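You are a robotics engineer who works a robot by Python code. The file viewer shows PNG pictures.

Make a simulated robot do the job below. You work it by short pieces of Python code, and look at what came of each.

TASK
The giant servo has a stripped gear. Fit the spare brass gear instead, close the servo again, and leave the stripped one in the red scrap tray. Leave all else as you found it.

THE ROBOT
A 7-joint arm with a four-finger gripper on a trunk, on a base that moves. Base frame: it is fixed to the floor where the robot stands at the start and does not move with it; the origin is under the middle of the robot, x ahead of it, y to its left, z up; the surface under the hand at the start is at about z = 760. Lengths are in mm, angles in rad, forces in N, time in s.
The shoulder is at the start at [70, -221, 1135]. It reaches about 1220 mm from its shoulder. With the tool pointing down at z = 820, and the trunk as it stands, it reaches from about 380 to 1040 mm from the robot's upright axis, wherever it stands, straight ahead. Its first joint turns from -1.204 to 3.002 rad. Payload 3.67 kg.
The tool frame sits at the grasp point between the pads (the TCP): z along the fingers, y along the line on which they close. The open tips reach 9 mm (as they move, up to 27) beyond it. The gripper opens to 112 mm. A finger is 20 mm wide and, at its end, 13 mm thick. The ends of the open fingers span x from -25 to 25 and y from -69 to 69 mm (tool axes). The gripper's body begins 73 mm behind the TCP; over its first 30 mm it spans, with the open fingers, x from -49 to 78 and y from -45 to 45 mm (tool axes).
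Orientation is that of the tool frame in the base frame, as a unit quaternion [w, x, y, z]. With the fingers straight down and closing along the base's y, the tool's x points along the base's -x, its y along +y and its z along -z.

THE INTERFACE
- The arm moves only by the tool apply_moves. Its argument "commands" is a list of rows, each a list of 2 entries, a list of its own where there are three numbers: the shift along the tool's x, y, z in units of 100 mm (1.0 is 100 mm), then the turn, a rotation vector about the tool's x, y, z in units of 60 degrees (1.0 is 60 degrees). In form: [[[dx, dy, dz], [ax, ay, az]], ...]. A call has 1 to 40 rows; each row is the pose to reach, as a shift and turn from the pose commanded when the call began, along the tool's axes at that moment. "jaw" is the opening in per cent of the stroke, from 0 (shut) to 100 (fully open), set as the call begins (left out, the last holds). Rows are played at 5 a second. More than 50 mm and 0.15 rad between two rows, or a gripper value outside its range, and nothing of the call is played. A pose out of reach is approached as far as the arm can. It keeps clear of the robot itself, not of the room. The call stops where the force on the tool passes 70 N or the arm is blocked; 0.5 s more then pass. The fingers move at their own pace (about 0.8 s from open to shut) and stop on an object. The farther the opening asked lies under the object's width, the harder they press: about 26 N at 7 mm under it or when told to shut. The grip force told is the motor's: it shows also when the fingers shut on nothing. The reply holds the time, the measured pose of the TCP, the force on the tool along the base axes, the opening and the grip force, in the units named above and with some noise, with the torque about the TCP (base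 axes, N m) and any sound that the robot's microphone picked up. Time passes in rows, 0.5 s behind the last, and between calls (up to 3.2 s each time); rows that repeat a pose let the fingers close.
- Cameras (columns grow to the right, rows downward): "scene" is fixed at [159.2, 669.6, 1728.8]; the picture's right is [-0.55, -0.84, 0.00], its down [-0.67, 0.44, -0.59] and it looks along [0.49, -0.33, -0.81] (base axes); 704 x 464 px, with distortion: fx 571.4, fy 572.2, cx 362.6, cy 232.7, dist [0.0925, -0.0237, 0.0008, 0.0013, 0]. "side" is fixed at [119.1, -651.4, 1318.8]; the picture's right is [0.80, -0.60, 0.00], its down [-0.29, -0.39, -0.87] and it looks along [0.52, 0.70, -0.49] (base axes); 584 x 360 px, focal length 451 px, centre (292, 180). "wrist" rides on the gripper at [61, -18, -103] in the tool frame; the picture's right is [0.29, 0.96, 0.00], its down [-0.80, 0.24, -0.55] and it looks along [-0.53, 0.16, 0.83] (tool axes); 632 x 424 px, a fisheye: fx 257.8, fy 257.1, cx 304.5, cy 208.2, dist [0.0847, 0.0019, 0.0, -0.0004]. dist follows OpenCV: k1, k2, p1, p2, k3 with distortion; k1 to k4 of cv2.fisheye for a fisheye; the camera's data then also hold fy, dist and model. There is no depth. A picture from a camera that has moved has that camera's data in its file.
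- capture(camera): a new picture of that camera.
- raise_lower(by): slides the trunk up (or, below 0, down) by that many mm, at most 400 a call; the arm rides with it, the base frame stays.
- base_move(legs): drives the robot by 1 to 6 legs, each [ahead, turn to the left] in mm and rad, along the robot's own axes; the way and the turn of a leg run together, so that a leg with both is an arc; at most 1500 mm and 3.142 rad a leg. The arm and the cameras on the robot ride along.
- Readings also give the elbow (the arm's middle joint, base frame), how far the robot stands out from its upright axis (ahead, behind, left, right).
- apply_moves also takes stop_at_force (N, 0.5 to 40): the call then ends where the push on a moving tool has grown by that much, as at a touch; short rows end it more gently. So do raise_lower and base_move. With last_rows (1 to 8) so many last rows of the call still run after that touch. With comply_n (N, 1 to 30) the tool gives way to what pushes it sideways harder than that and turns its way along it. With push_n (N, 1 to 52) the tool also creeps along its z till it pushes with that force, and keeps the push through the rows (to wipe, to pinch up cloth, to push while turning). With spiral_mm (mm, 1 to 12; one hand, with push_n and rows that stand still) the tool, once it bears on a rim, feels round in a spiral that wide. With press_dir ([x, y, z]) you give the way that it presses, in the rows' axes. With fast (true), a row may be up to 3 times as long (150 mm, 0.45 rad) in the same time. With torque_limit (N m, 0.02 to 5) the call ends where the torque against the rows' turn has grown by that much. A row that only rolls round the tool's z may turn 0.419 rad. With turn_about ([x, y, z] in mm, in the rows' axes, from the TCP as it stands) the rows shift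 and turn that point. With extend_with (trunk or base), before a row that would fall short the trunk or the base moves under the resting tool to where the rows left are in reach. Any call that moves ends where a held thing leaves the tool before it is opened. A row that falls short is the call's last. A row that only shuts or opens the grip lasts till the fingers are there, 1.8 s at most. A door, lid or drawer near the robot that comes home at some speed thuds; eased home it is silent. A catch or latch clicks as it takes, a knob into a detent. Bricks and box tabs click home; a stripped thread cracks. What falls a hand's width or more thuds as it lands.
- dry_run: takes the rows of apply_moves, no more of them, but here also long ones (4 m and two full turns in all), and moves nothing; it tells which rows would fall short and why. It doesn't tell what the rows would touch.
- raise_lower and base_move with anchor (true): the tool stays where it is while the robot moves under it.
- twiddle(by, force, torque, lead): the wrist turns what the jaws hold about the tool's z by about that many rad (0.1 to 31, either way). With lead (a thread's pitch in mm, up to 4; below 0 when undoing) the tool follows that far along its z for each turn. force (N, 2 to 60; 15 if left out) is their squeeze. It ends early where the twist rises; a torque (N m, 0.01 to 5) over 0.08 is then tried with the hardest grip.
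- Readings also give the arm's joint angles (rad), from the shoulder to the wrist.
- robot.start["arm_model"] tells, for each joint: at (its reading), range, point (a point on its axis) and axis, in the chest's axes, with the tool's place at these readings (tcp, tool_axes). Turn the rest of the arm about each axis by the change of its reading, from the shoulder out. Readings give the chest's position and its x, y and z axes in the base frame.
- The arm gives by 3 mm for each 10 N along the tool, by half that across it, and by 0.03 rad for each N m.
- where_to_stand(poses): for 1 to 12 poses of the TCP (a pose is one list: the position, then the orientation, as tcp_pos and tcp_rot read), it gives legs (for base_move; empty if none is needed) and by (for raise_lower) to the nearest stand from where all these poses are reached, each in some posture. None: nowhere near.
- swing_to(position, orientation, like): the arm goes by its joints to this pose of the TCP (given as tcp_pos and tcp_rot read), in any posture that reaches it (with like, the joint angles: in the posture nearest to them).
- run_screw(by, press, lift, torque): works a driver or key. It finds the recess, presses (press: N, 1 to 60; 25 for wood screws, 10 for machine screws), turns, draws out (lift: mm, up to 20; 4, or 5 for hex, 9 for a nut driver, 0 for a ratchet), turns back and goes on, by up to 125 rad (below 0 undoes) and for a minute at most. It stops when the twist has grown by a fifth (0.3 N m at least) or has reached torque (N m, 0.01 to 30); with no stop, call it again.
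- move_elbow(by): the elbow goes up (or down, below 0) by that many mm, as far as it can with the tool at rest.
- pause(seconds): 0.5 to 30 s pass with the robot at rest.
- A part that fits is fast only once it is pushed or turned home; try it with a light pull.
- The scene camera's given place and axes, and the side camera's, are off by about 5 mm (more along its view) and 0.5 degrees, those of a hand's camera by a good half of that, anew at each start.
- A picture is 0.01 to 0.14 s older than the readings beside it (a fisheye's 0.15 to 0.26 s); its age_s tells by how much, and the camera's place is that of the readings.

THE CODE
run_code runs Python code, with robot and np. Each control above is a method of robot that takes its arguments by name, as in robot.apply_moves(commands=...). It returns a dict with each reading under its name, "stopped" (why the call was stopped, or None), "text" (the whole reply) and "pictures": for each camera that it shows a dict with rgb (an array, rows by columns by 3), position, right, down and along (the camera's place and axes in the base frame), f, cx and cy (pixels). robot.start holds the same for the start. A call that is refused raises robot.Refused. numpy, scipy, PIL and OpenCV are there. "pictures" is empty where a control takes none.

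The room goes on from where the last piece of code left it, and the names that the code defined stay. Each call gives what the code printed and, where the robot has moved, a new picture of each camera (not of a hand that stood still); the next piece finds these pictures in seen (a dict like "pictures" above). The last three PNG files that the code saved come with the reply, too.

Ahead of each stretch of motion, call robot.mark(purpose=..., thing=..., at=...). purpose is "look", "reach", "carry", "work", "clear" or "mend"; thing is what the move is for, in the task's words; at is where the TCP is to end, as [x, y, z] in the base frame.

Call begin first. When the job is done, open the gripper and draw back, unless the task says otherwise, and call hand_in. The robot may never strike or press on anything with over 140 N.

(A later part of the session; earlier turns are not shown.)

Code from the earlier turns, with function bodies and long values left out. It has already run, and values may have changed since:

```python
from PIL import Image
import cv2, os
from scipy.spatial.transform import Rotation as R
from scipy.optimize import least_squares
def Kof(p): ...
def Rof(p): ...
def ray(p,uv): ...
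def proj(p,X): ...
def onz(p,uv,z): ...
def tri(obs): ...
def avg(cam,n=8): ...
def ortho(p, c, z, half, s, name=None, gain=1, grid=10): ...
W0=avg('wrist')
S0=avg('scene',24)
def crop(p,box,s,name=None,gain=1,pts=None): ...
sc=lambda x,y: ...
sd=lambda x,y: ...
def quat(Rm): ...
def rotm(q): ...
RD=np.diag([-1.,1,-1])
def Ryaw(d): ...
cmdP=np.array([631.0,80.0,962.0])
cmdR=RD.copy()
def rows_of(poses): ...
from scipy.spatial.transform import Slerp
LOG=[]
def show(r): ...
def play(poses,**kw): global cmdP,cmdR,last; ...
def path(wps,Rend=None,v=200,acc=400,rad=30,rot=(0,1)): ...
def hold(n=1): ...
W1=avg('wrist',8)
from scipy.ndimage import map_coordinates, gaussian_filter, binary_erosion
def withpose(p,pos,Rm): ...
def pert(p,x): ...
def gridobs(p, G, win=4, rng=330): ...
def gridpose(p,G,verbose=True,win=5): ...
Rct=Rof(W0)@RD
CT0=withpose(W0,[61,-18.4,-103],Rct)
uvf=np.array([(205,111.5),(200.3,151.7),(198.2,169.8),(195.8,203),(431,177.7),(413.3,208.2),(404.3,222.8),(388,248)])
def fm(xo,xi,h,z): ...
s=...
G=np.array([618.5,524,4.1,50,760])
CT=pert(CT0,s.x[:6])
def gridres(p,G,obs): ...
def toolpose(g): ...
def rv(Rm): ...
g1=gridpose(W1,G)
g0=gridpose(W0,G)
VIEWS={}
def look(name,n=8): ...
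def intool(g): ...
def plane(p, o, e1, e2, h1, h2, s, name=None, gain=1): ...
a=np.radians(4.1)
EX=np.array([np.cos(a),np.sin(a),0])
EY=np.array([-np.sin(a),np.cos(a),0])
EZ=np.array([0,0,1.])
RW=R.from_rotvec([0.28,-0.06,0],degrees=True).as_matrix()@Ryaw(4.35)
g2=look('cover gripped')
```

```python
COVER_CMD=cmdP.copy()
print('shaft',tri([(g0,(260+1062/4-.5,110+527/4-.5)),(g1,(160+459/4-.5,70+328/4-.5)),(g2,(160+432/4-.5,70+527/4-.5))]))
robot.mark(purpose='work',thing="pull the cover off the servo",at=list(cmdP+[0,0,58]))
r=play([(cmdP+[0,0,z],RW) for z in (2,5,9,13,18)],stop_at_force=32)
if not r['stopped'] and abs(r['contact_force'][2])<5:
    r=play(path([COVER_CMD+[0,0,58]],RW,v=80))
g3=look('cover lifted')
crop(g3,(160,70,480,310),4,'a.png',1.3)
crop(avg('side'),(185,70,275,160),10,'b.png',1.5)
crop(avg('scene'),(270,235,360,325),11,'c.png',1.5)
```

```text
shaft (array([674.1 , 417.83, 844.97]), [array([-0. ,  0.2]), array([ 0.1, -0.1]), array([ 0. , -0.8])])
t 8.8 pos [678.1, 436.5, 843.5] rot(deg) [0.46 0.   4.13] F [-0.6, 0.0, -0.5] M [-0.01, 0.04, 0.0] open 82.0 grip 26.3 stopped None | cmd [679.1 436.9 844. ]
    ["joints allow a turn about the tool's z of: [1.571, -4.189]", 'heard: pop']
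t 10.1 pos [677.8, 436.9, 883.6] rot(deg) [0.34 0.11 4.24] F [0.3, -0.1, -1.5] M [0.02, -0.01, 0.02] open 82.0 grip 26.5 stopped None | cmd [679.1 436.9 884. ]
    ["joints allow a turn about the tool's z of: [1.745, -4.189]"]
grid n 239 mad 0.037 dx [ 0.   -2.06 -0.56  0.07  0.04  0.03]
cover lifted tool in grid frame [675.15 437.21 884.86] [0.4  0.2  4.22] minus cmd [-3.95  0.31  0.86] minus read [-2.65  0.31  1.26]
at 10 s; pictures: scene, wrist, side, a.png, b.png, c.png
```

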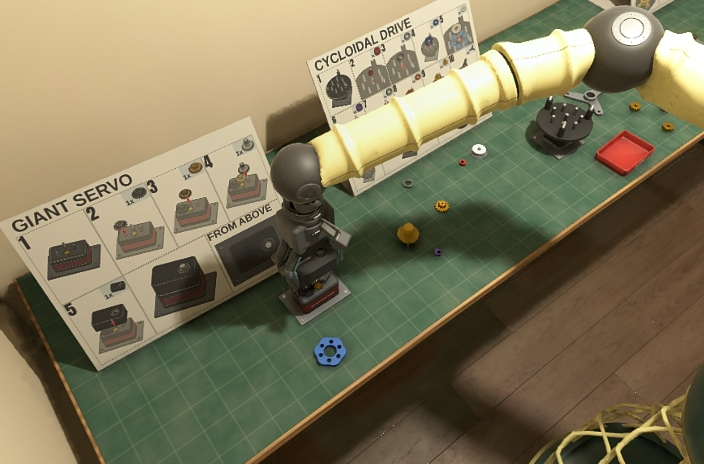

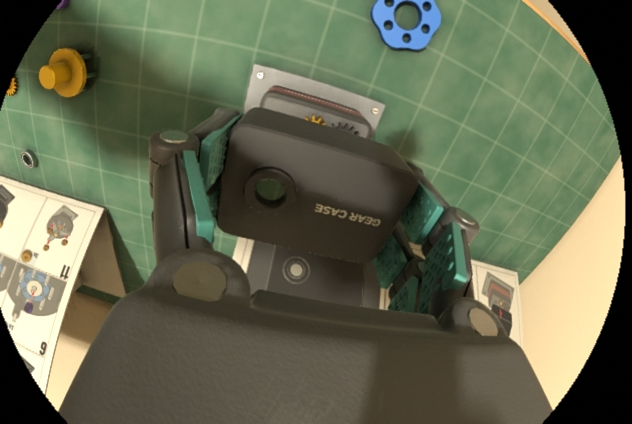

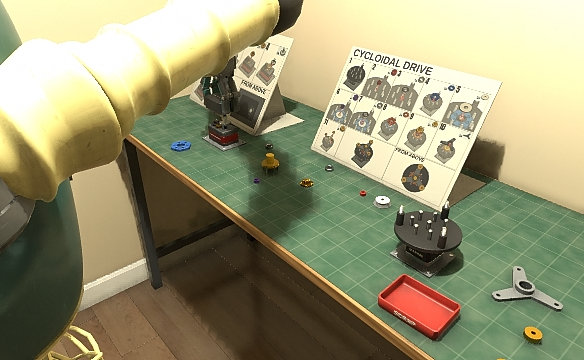

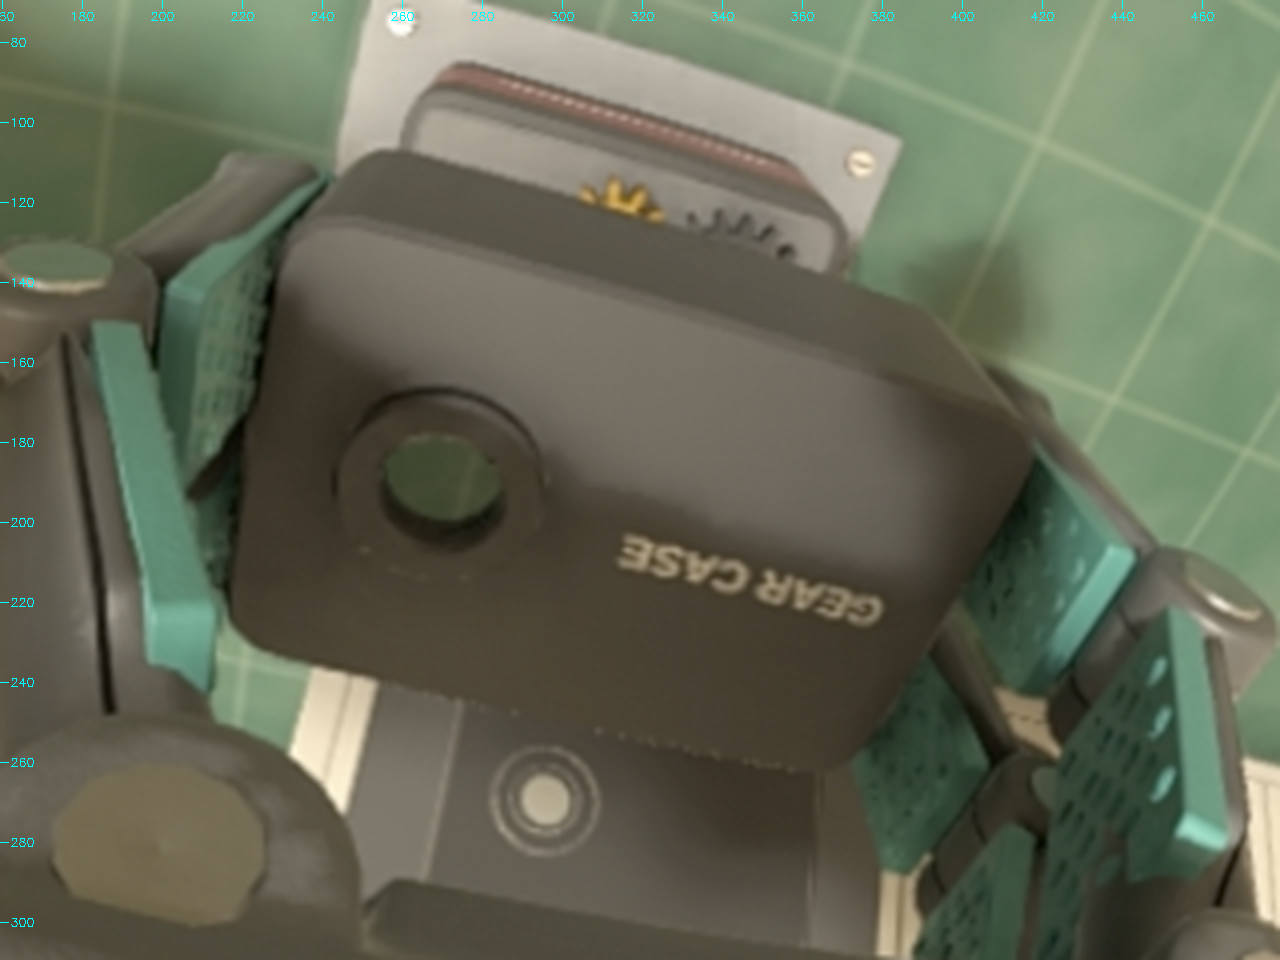

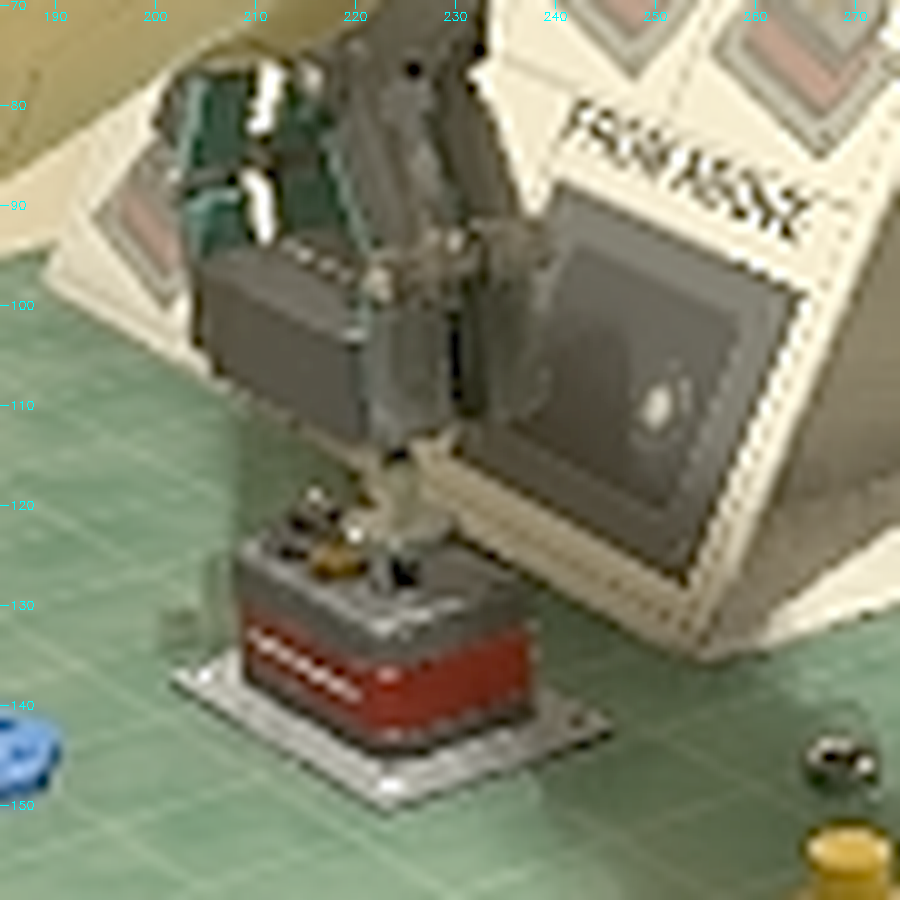

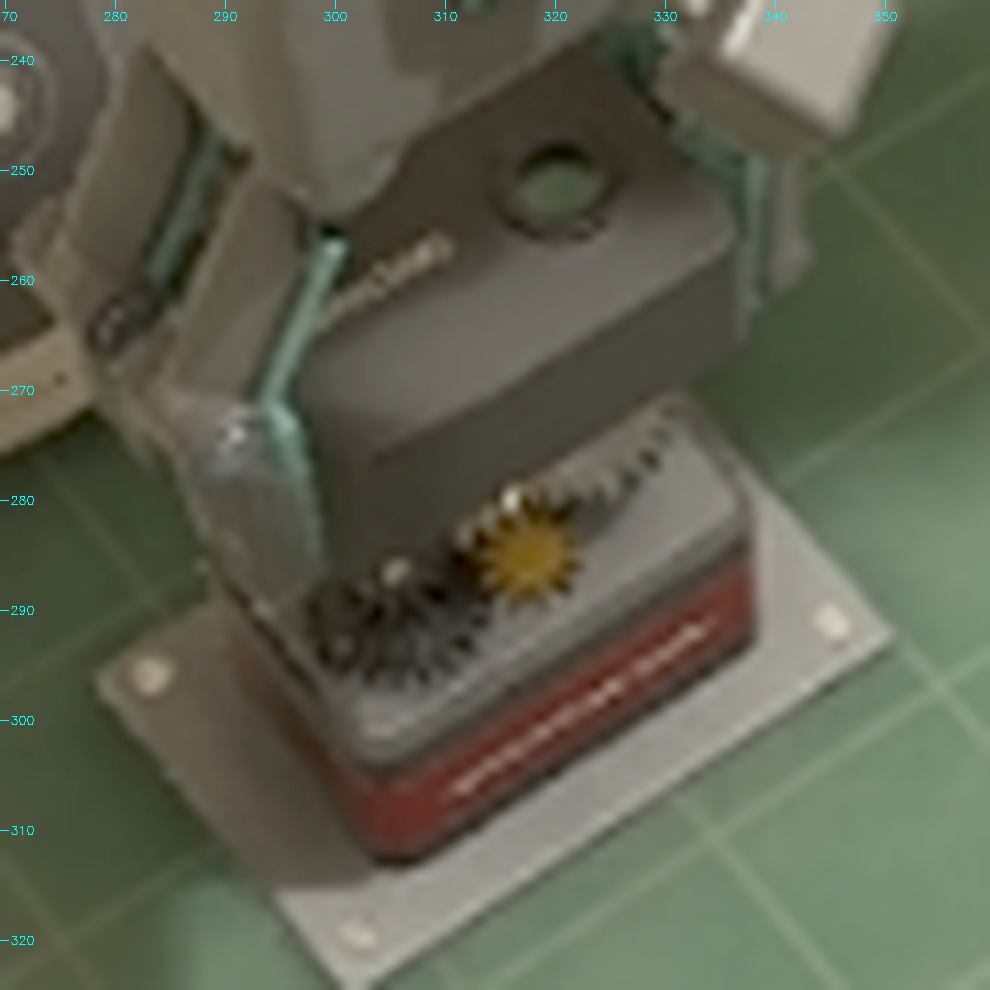

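```python
robot.mark(purpose='carry',thing="the servo's cover, to the free mat",at=[585,330,783])
r=play(path([[585,330,890],[585,330,789]],RW,v=180,rad=45))
r=play([(cmdP+[0,0,-z],RW) for z in (2,4,5.5,7,8.5,10)],stop_at_force=3)
g4=look('cover down')
crop(g4,(200,100,520,340),4,'a.png',1.3)
S1=avg('scene',16);D1=avg('side',16)
crop(S1,(275,255,355,330),12,'c.png',1.5)
crop(D1,(195,100,255,190),11,'b.png',1.5)
```

```text
t 12.4 pos [584.2, 329.2, 789.2] rot(deg) [0.34 0.   4.24] F [-0.4, -0.2, 0.2] M [-0.01, -0.03, 0.01] open 82.0 grip 25.9 stopped None | cmd [585. 330. 789.]
    ["joints allow a turn about the tool's z of: [1.571, -4.538]"]
t 14.3 pos [584.1, 331.0, 782.5] rot(deg) [0.34 0.11 4.13] F [0.5, 0.3, 0.0] M [0.01, -0.02, 0.0] open 82.0 grip 25.7 stopped stopped in row 6: the force on the tool changed by as much as was asked; the commanded pose now lies on the row's line, as far along as the tool got | cmd [584.1 331.  782.5]
    ["joints allow a turn about the tool's z of: [1.571, -4.538]", "stopped in row 6: the force on the tool changed by as much as was asked; the commanded pose now lies on the row's line, as far along as the tool got"]
grid n 139 mad 0.051 dx [-0.01 -1.2  -0.77  0.04  0.05 -0.02]
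cover down tool in grid frame [581.55 331.12 784.19] [0.39 0.26 4.19] minus cmd [-2.55  0.12  1.69] minus read [-2.55  0.12  1.69]
at 14 s; pictures: scene, wrist, side, a.png, c.png, b.png
```

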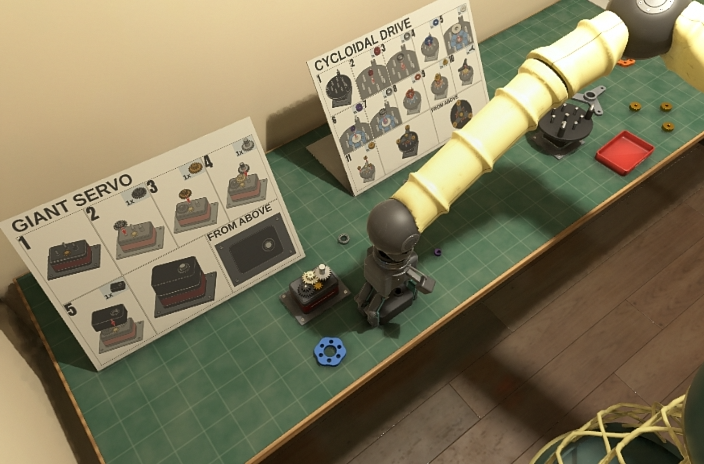

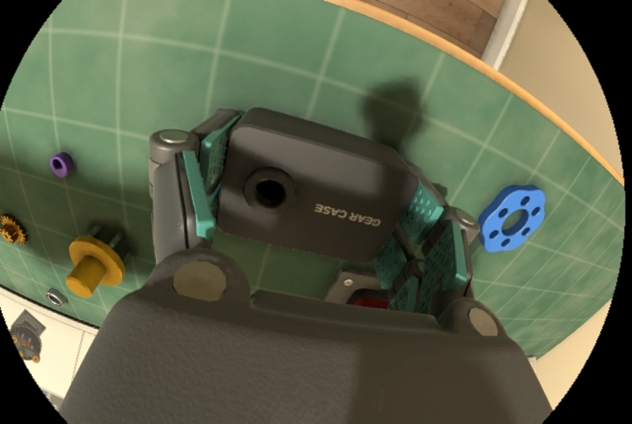

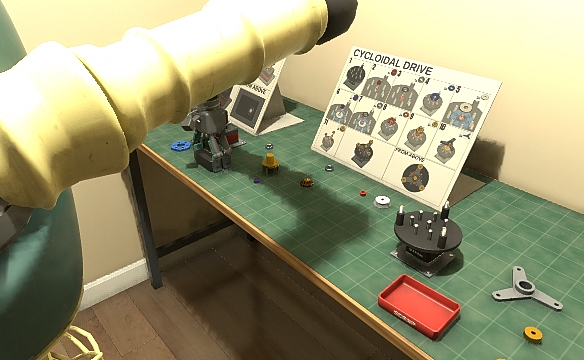

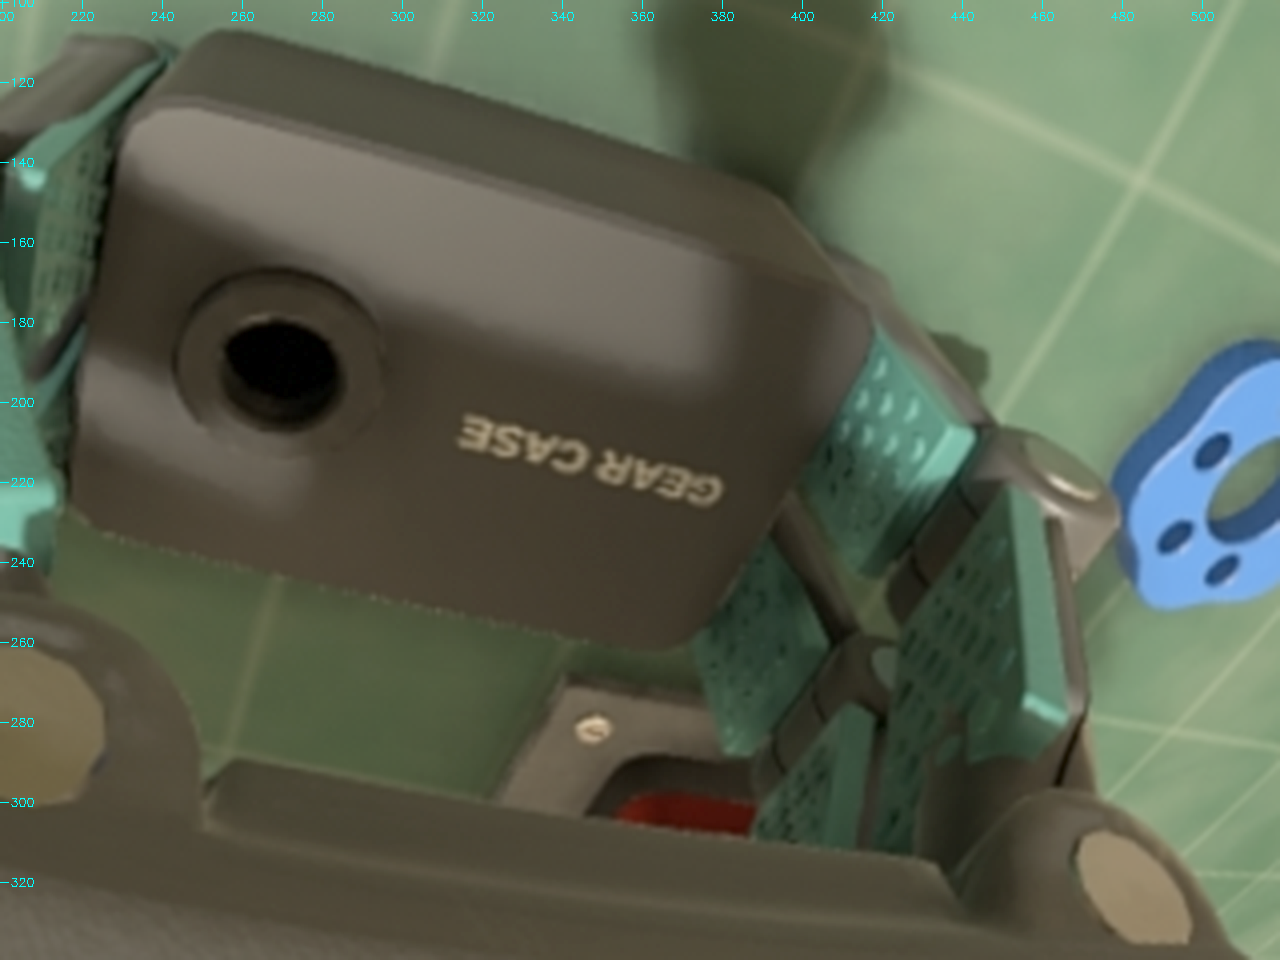

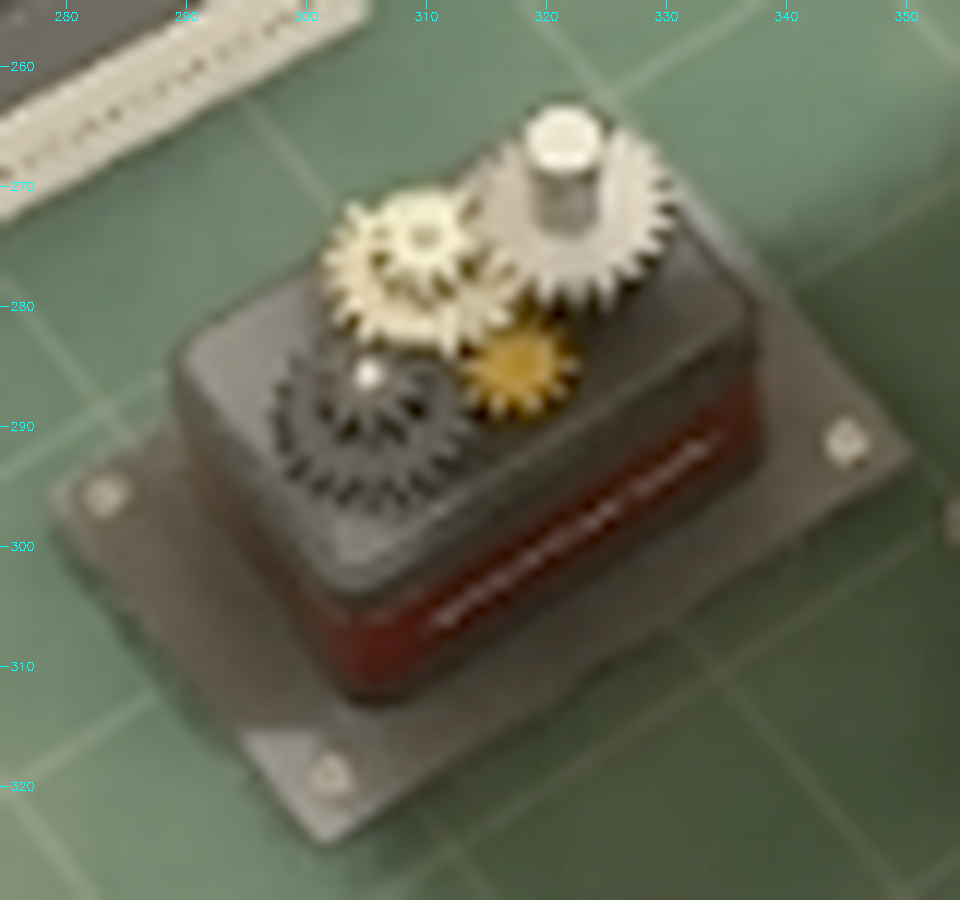

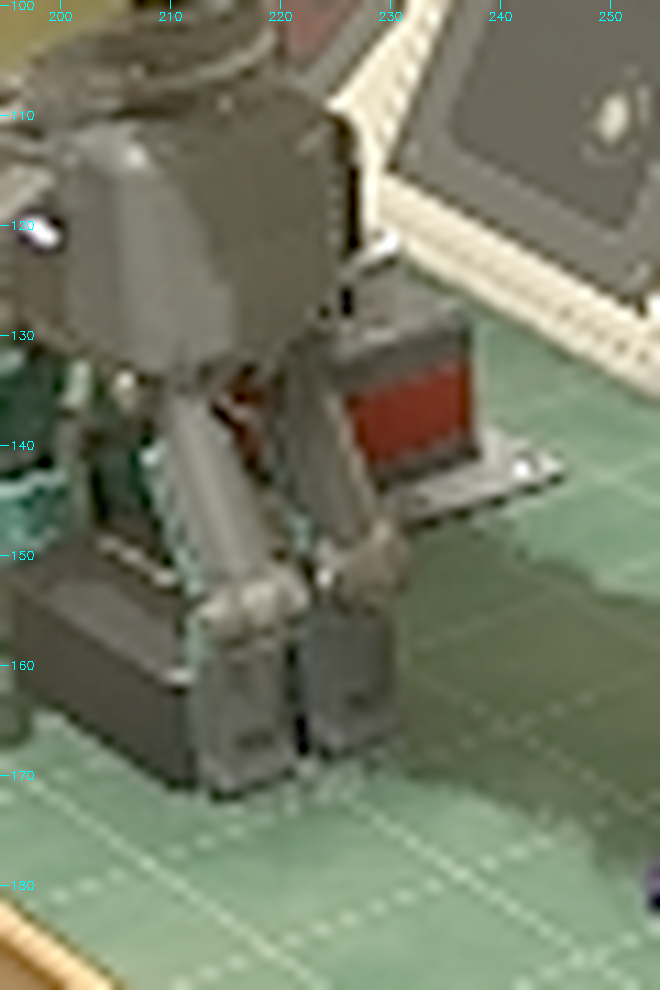

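```python
cmdP=np.array([585,330,782.5]); COVER_PARK=cmdP.copy()
def play(poses,**kw):
    global cmdP,cmdR,last
    r=robot.apply_moves(commands=rows_of(poses),**kw); m=np.array(r['tcp_pos'],float)
    if r['stopped']:
        pp=[(cmdP,cmdR)]+list(poses); best=None
        for (a,Ra),(b,Rb) in zip(pp[:-1],pp[1:]):
            t=np.clip((m-a)@(b-a)/max((b-a)@(b-a),1e-9),0,1); q=a+t*(b-a); d=np.linalg.norm(q-m)
            if best is None or d<best[0]: best=(d,q,Slerp([0,1],R.from_matrix([Ra,Rb]))(t).as_matrix())
        cmdP,cmdR=best[1],best[2]
    else:
        cmdP=np.array(poses[-1][0],float); cmdR=poses[-1][1]
    if 'push_n' in kw: cmdP=np.r_[cmdP[:2],m[2]]
    last=r; LOG.append((cmdP.copy(),cmdR.copy(),r)); show(r); return r
robot.mark(purpose='clear',thing="the servo's cover",at=[585,330,835])
r=play(hold(1),jaw=88)
r=play(path([[585,330,835]],RW,v=150))
RG=R.from_rotvec([0.0,-0.2,0],degrees=True).as_matrix()@Ryaw(4.35)
robot.mark(purpose='reach',thing="the output gear",at=[692,418.5,855])
r=play(path([[600,342,888],[692,418.5,885]],RG,v=180,rad=40),jaw=45)
g5=look('over output gear',16)
ortho(g5,(675,438),820,48,11,'a.png',1.3)
crop(g5,(200,70,440,250),5,'b.png',1.3)
```

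```text
t 14.8 pos [584.2, 330.9, 782.3] rot(deg) [0.34 0.11 4.13] F [0.9, -0.5, -0.1] M [0.02, 0.01, -0.01] open 98.3 grip 0.0 stopped None | cmd [585.  330.  782.5]
    ['mean force: [-0.33, -0.55, 0.13]', "joints allow a turn about the tool's z of: [1.571, -4.538]"]
t 15.9 pos [585.5, 330.7, 835.0] rot(deg) [0.34 0.11 4.13] F [-0.2, -0.1, -0.3] M [0.03, 0.01, -0.01] open 98.3 grip 0.1 stopped None | cmd [585. 330. 835.]
    ["joints allow a turn about the tool's z of: [1.571, -4.538]"]
t 17.8 pos [691.8, 418.5, 883.3] rot(deg) [ 0.11 -0.23  4.24] F [0.6, -0.6, 0.1] M [0.0, -0.03, 0.0] open 50.4 grip 0.0 stopped None | cmd [692.  418.5 885. ]
    ["joints allow a turn about the tool's z of: [1.745, -4.189]"]
grid n 246 mad 0.036 dx [-0.43 -1.73  1.61 -0.07  0.28 -0.12]
over output gear tool in grid frame [687.99 418.72 885.67] [-0.04  0.19  4.16] minus cmd [-4.01  0.22  0.67] minus read [-3.81  0.22  2.37]
at 18 s; pictures: scene, wrist, side, a.png, b.png
```

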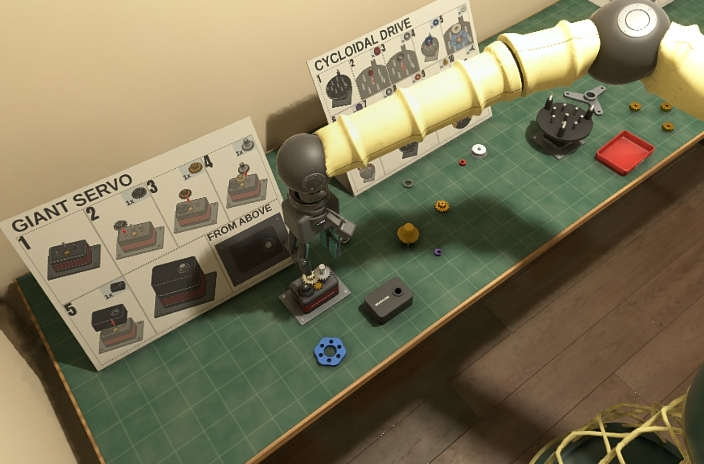

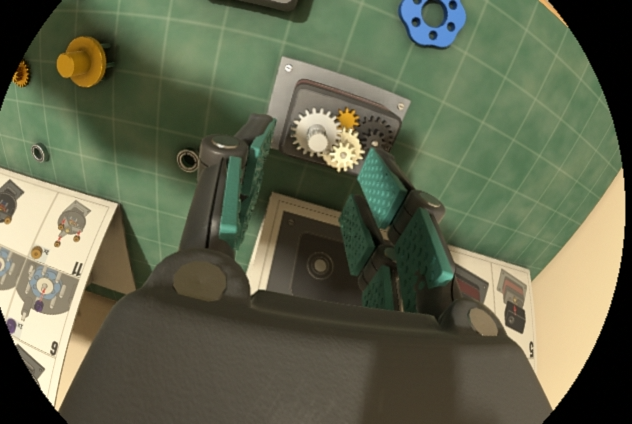

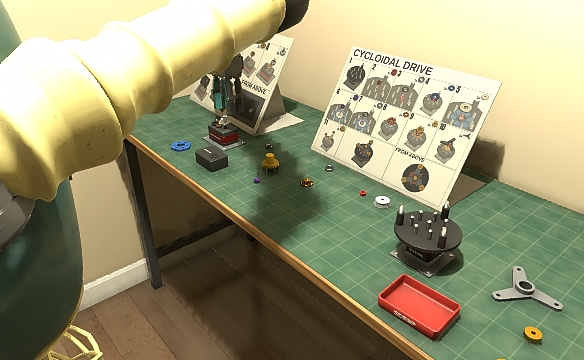

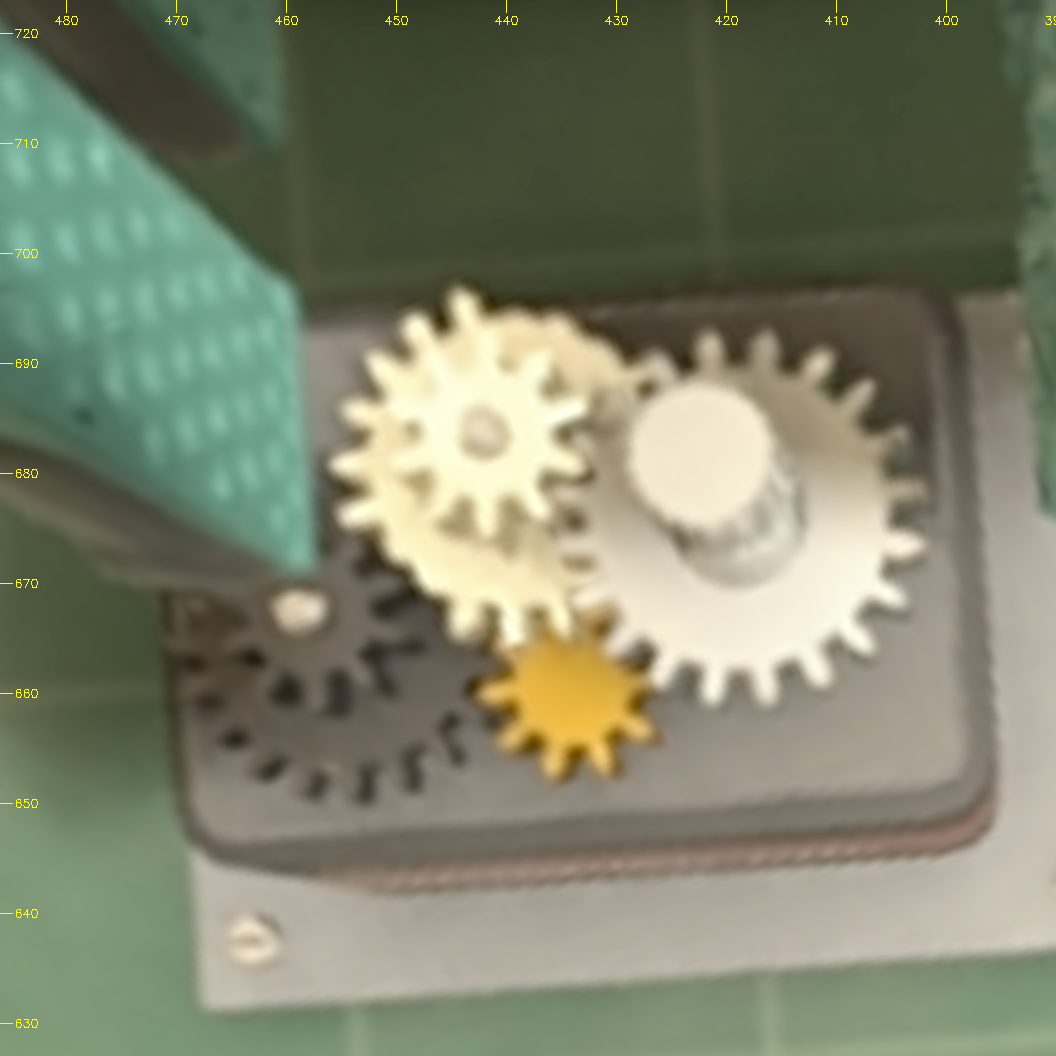

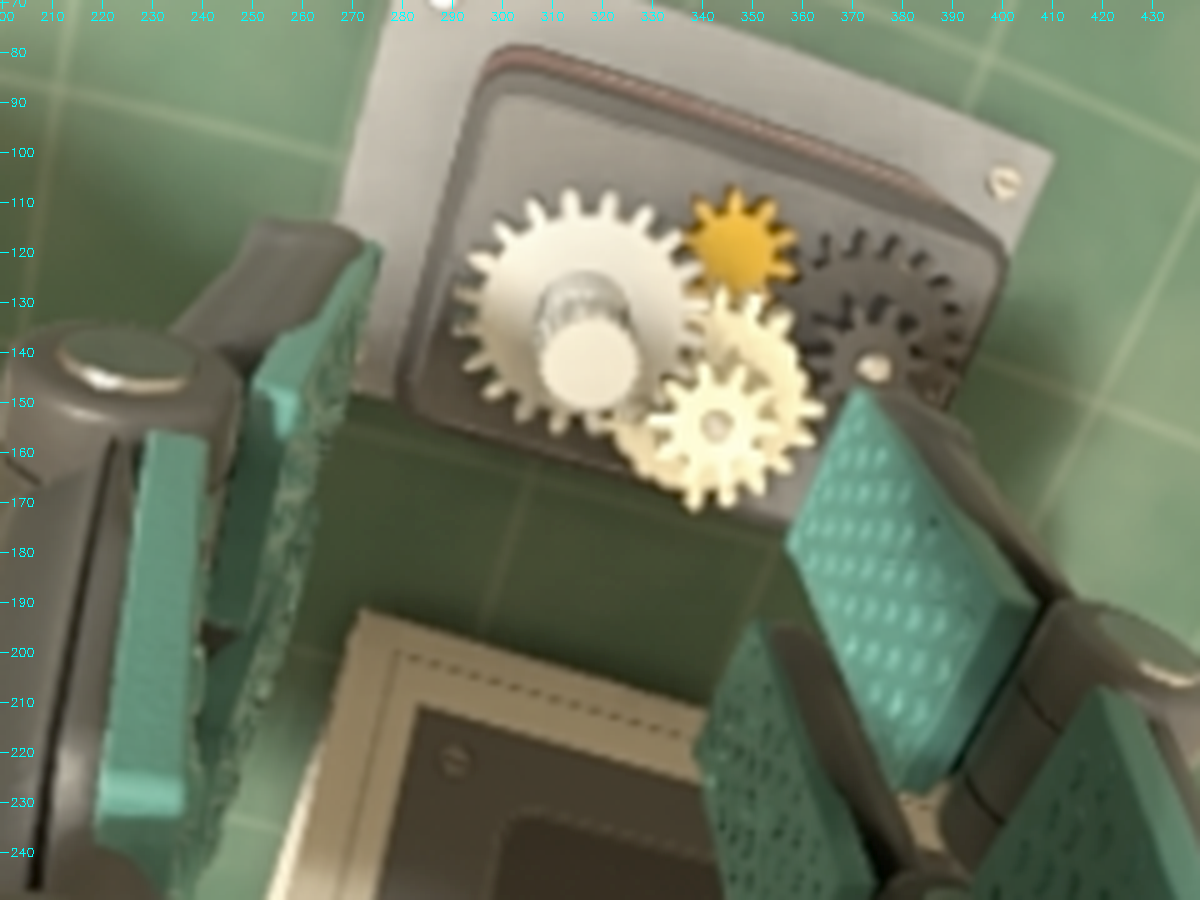

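```python
def tipfit(uvR,uvL=[],o=None):
    xs=[24.6,5,-5,-24.6]
    def f(x):
        X=[[xs[i],x[0]+x[2],x[1]] for i,u in enumerate(uvR) if u]+[[xs[i],-x[0]+x[2],x[1]] for i,u in enumerate(uvL) if u]
        U=[u for u in list(uvR)+list(uvL) if u]
        return np.r_[(proj(CT,X)-U).ravel(),x[2]*2]
    s=least_squares(f,[20,20,0]); print('half,ext,off',s.x,s.fun)
tipfit([(371.5,146.5),(356.5,178.5),(350,193.5),(338,220)],[(276,119)])
S2=avg('scene',24)
def gridpose_far(p,c,x0=np.zeros(6),wins=(10,5,4)):
    x=x0.copy()
    for w in wins:
        q=pert(p,x); obs=gridobs(q,G,w,rng=900)
        s=least_squares(lambda x:gridres(pert(p,x),G,obs),x,loss='cauchy',f_scale=.3); x=s.x
    print(len(obs),np.median(np.abs(s.fun)),x); return x
xS=gridpose_far(S0,None)
S1g=pert(S1,xS); S2g=pert(S2,xS); S0g=pert(S0,xS)
print(proj(S0g,[674.1,417.83,844.97]),sc(622,260))
s1=lambda x,y:(275+x/12-.5,255+y/12-.5); w5=lambda x,y:(200+x/5-.5,70+y/5-.5)
for n,a,b in [('shaft',s1(563,138),w5(589,363)),('cream pin',s1(425,235),w5(717,426)),('dark pin',s1(368,373),w5(874,367)),('motor',s1(518,365),w5(741,243))]:
    print(n,tri([(S1g,a),(g5,b)]))
print(g5['position'])
def teeth(g,c,z,N,r0,r1,arc=(0,360),chan=None):
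    im=g['rgb'].astype(float); L=im.mean(2) if chan is None else im@np.array(chan,float)
    th=np.radians(np.arange(arc[0],arc[1],.5)); rr=np.linspace(r0,r1,5)
    X=np.stack([c[0]+rr[:,None]*np.cos(th),c[1]+rr[:,None]*np.sin(th),np.full((5,len(th)),z)],-1)
    uv=proj(g,X.reshape(-1,3)); pr=map_coordinates(L,[uv[:,1],uv[:,0]],order=3).reshape(5,-1).mean(0)
    pr=pr-gaussian_filter(pr,720/N*.6); w=np.hanning(len(th)) if arc[1]-arc[0]<360 else np.ones(len(th))
    a=(w*pr*np.exp(1j*N*th)).sum()/w.sum()
    return round(float(np.degrees(np.angle(a))/N%(360/N)),2),round(float(abs(a)),1)
OUT=np.array([674.1,417.83])
for N in (19,20,21,22): print(N,teeth(g5,OUT,827,N,14.5,15.8))
for z in (824,826,828): print(z,[teeth(g5,OUT,z,20,14.5,15.8,(a,a+72)) for a in (150,200,250,300)])
ortho(S1g,(675,438),828,48,11,'a.png',1.3)
```

```text
half,ext,off [25.38 25.73  0.05] [-0.72  0.57  0.3   0.17  0.14 -0.03  0.05 -0.13  0.05 -0.38  0.09]
607 0.017161764854448234 [-6.1   1.15 -5.91 -0.16 -0.19 -0.  ]
[[321.29 266.51]] (321.3333333333333, 266.1666666666667)
shaft (array([673.58, 417.56, 846.95]), [array([0.1, 0. ]), array([0.1, 0.3])])
cream pin (array([680.66, 439.35, 829.25]), [array([0., 0.]), array([0., 0.])])
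dark pin (array([667.  , 457.44, 823.44]), [array([0.2, 0.1]), array([0.1, 0.6])])
motor (array([659.91, 435.56, 815.75]), [array([0.2, 0.1]), array([0.2, 0.6])])
[631.37 393.57 986.51]
19 (16.39, 2.8)
20 (9.51, 23.0)
21 (2.23, 9.4)
22 (7.47, 4.7)
824 [(8.11, 27.3), (10.97, 24.3), (12.21, 17.8), (11.35, 28.8)]
826 [(9.03, 33.0), (9.85, 30.1), (10.02, 17.5), (9.42, 30.5)]
828 [(9.96, 36.0), (8.69, 33.6), (7.81, 17.1), (7.53, 27.1)]
at 18 s; pictures: a.png
```

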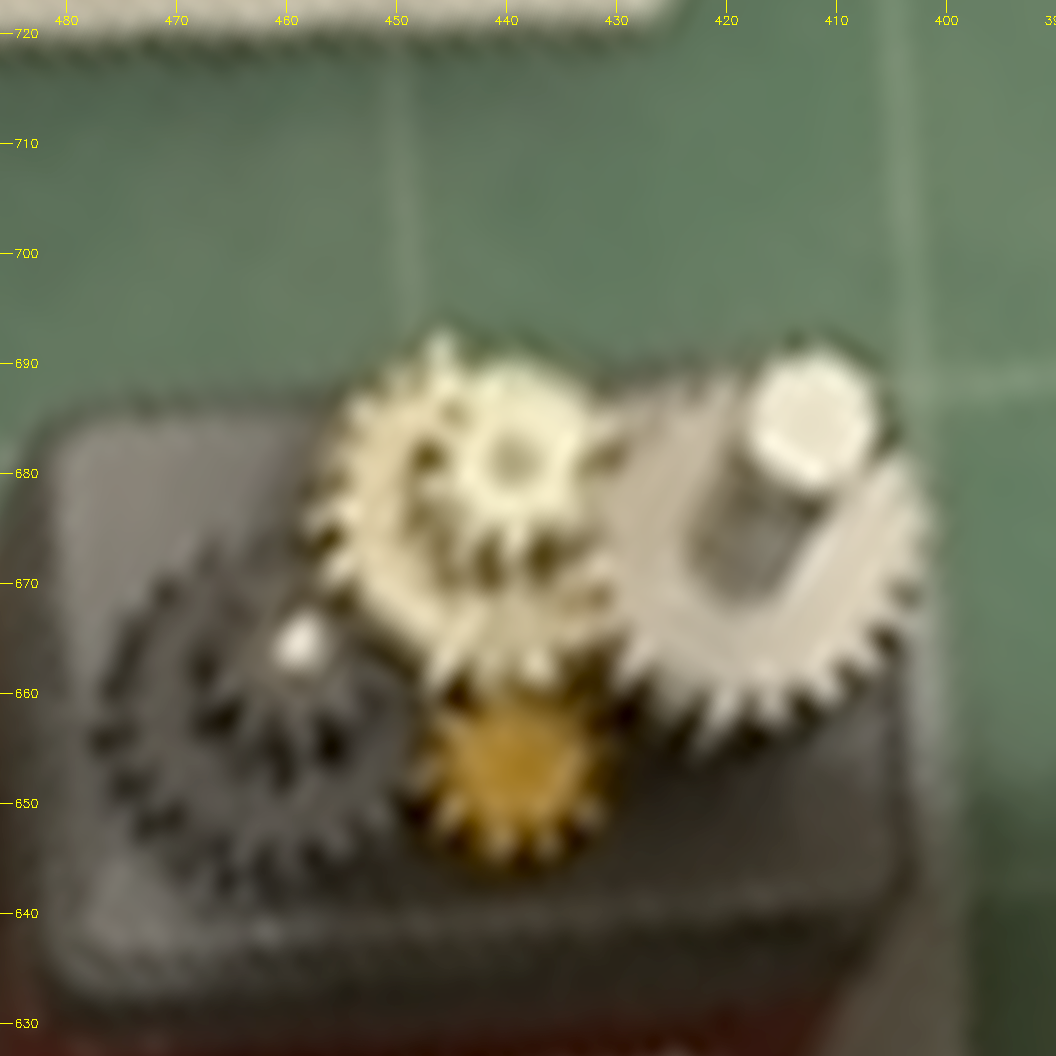

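```python
RG=R.from_rotvec([0.0,-0.3,0],degrees=True).as_matrix()@Ryaw(4.35)
robot.mark(purpose='reach',thing="the output gear",at=[692.5,418.6,858])
r=play(path([[692.5,418.6,858]],RG,v=60),jaw=28)
g6=look('round output shaft',16)
ortho(g6,(675,428),826,40,12,'a.png',1.3)
crop(g6,(230,80,410,240),6,'b.png',1.3)
```

```text
t 18.9 pos [691.7, 417.6, 856.5] rot(deg) [ 0.34 -0.23  4.13] F [0.9, 1.3, 2.2] M [0.04, 0.0, -0.01] open 31.6 grip 0.9 stopped None | cmd [692.5 418.6 858. ]
    ["joints allow a turn about the tool's z of: [1.745, -4.189]"]
grid n 228 mad 0.04 dx [-0.88  0.54  1.35 -0.16  0.02  0.11]
round output shaft tool in grid frame [689.22 419.76 861.06] [ 0.01 -0.04  4.23] minus cmd [-3.28  1.16  3.06] minus read [-2.48  2.16  4.56]
at 19 s; pictures: scene, wrist, side, a.png, b.png
```

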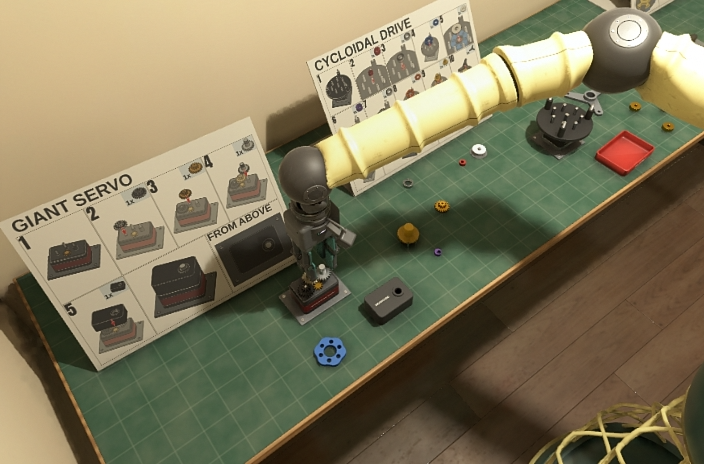

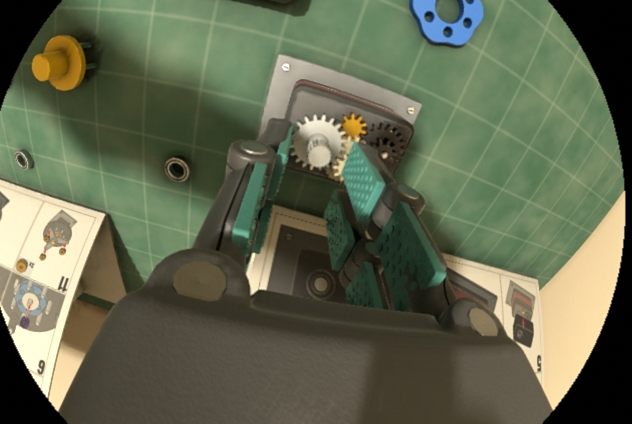

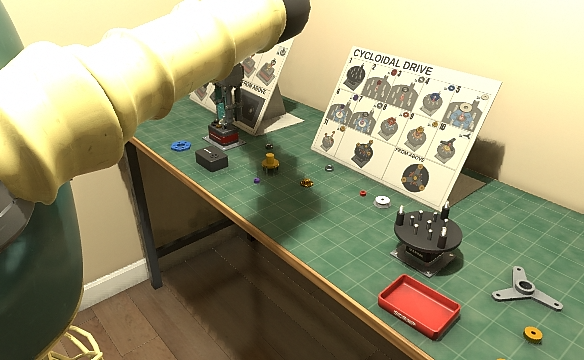

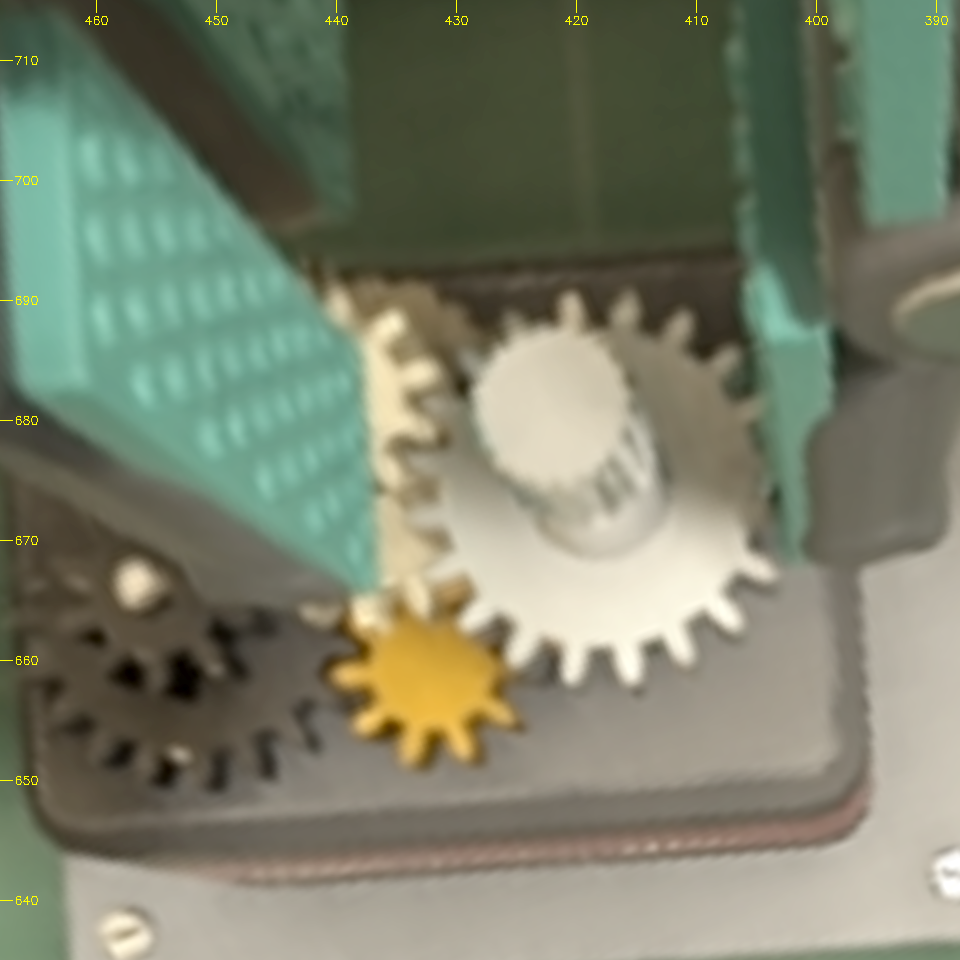

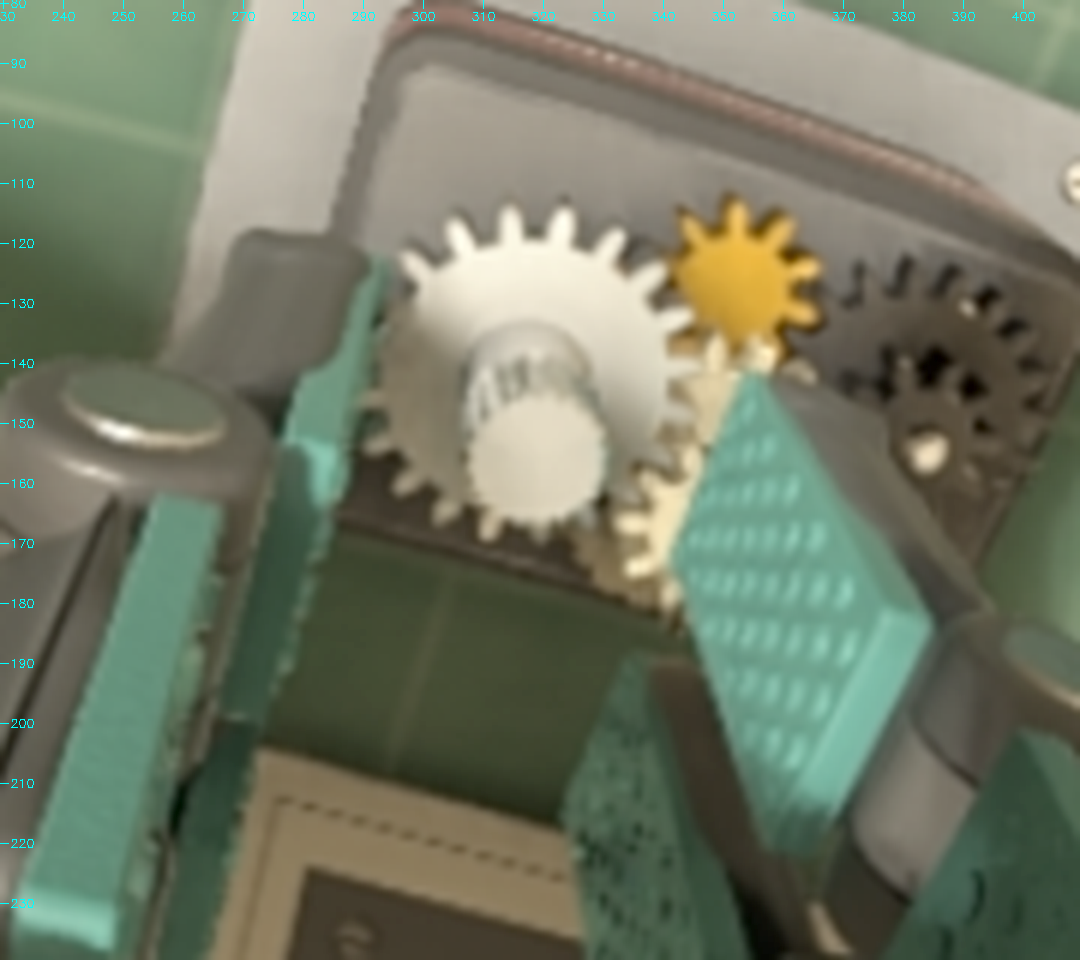

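```python
w6=lambda x,y:(230+x/6-.5,80+y/6-.5)
tipfit([w6(745,370),w6(668,555),w6(628,655),w6(560,810)],[w6(390,260)])
print('shaft',tri([(g0,(260+1062/4-.5,110+527/4-.5)),(g1,(160+459/4-.5,70+328/4-.5)),(g5,w5(589,363)),(g6,w6(538,459))]))
r=play([(cmdP+[0,-.6,0],RG)],jaw=0)
g7=look('output gripped',12); OUT_CMD=cmdP.copy()
robot.mark(purpose='work',thing="pull the output gear off its post",at=list(cmdP+[0,0,32]))
r=play([(cmdP+[0,0,z],RG) for z in (2,5,9,13,18,23,28,32)],stop_at_force=25)
g8=look('output lifted',12)
Image.fromarray(np.hstack([crop(g,(270,90,400,200),6,None,1.3) for g in (g7,g8)])).save('a.png')
crop(avg('side'),(185,70,275,160),10,'b.png',1.5)
crop(avg('scene'),(270,235,360,325),11,'c.png',1.5)
```

```text
half,ext,off [15.91 27.26 -0.03] [-0.07 -0.5  -0.31  0.84  0.16 -0.75  0.34  0.3   0.02  0.06 -0.07]
shaft (array([674.06, 417.92, 844.85]), [array([-0.1,  0.2]), array([ 0.3, -0.2]), array([0.1, 0.1]), array([-0.4, -0.4])])
t 19.7 pos [691.9, 417.3, 856.5] rot(deg) [ 0.34 -0.23  4.13] F [0.8, 0.2, 0.8] M [-0.03, 0.05, 0.02] open 12.1 grip 25.4 stopped None | cmd [692.5 418.  858. ]
    ["joints allow a turn about the tool's z of: [1.745, -4.189]"]
grid n 234 mad 0.041 dx [-1.19 -0.31  0.28 -0.01 -0.02  0.07]
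output gripped tool in grid frame [689.26 418.82 860.08] [ 0.16 -0.07  4.19] minus cmd [-3.24  0.82  2.08] minus read [-2.64  1.52  3.58]
t 21.8 pos [692.9, 418.5, 887.9] rot(deg) [ 0.34 -0.23  4.13] F [-0.2, -0.2, -0.6] M [-0.03, -0.04, -0.01] open 12.1 grip 26.0 stopped None | cmd [692.5 418.  890. ]
    ["joints allow a turn about the tool's z of: [1.745, -4.189]"]
grid n 254 mad 0.039 dx [ 0.15 -1.53 -1.22  0.07 -0.02  0.05]
output lifted tool in grid frame [689.35 417.98 890.7 ] [ 0.15 -0.1   4.18] minus cmd [-3.15 -0.02  0.7 ] minus read [-3.55 -0.52  2.8 ]
at 22 s; pictures: scene, wrist, side, a.png, b.png, c.png
```

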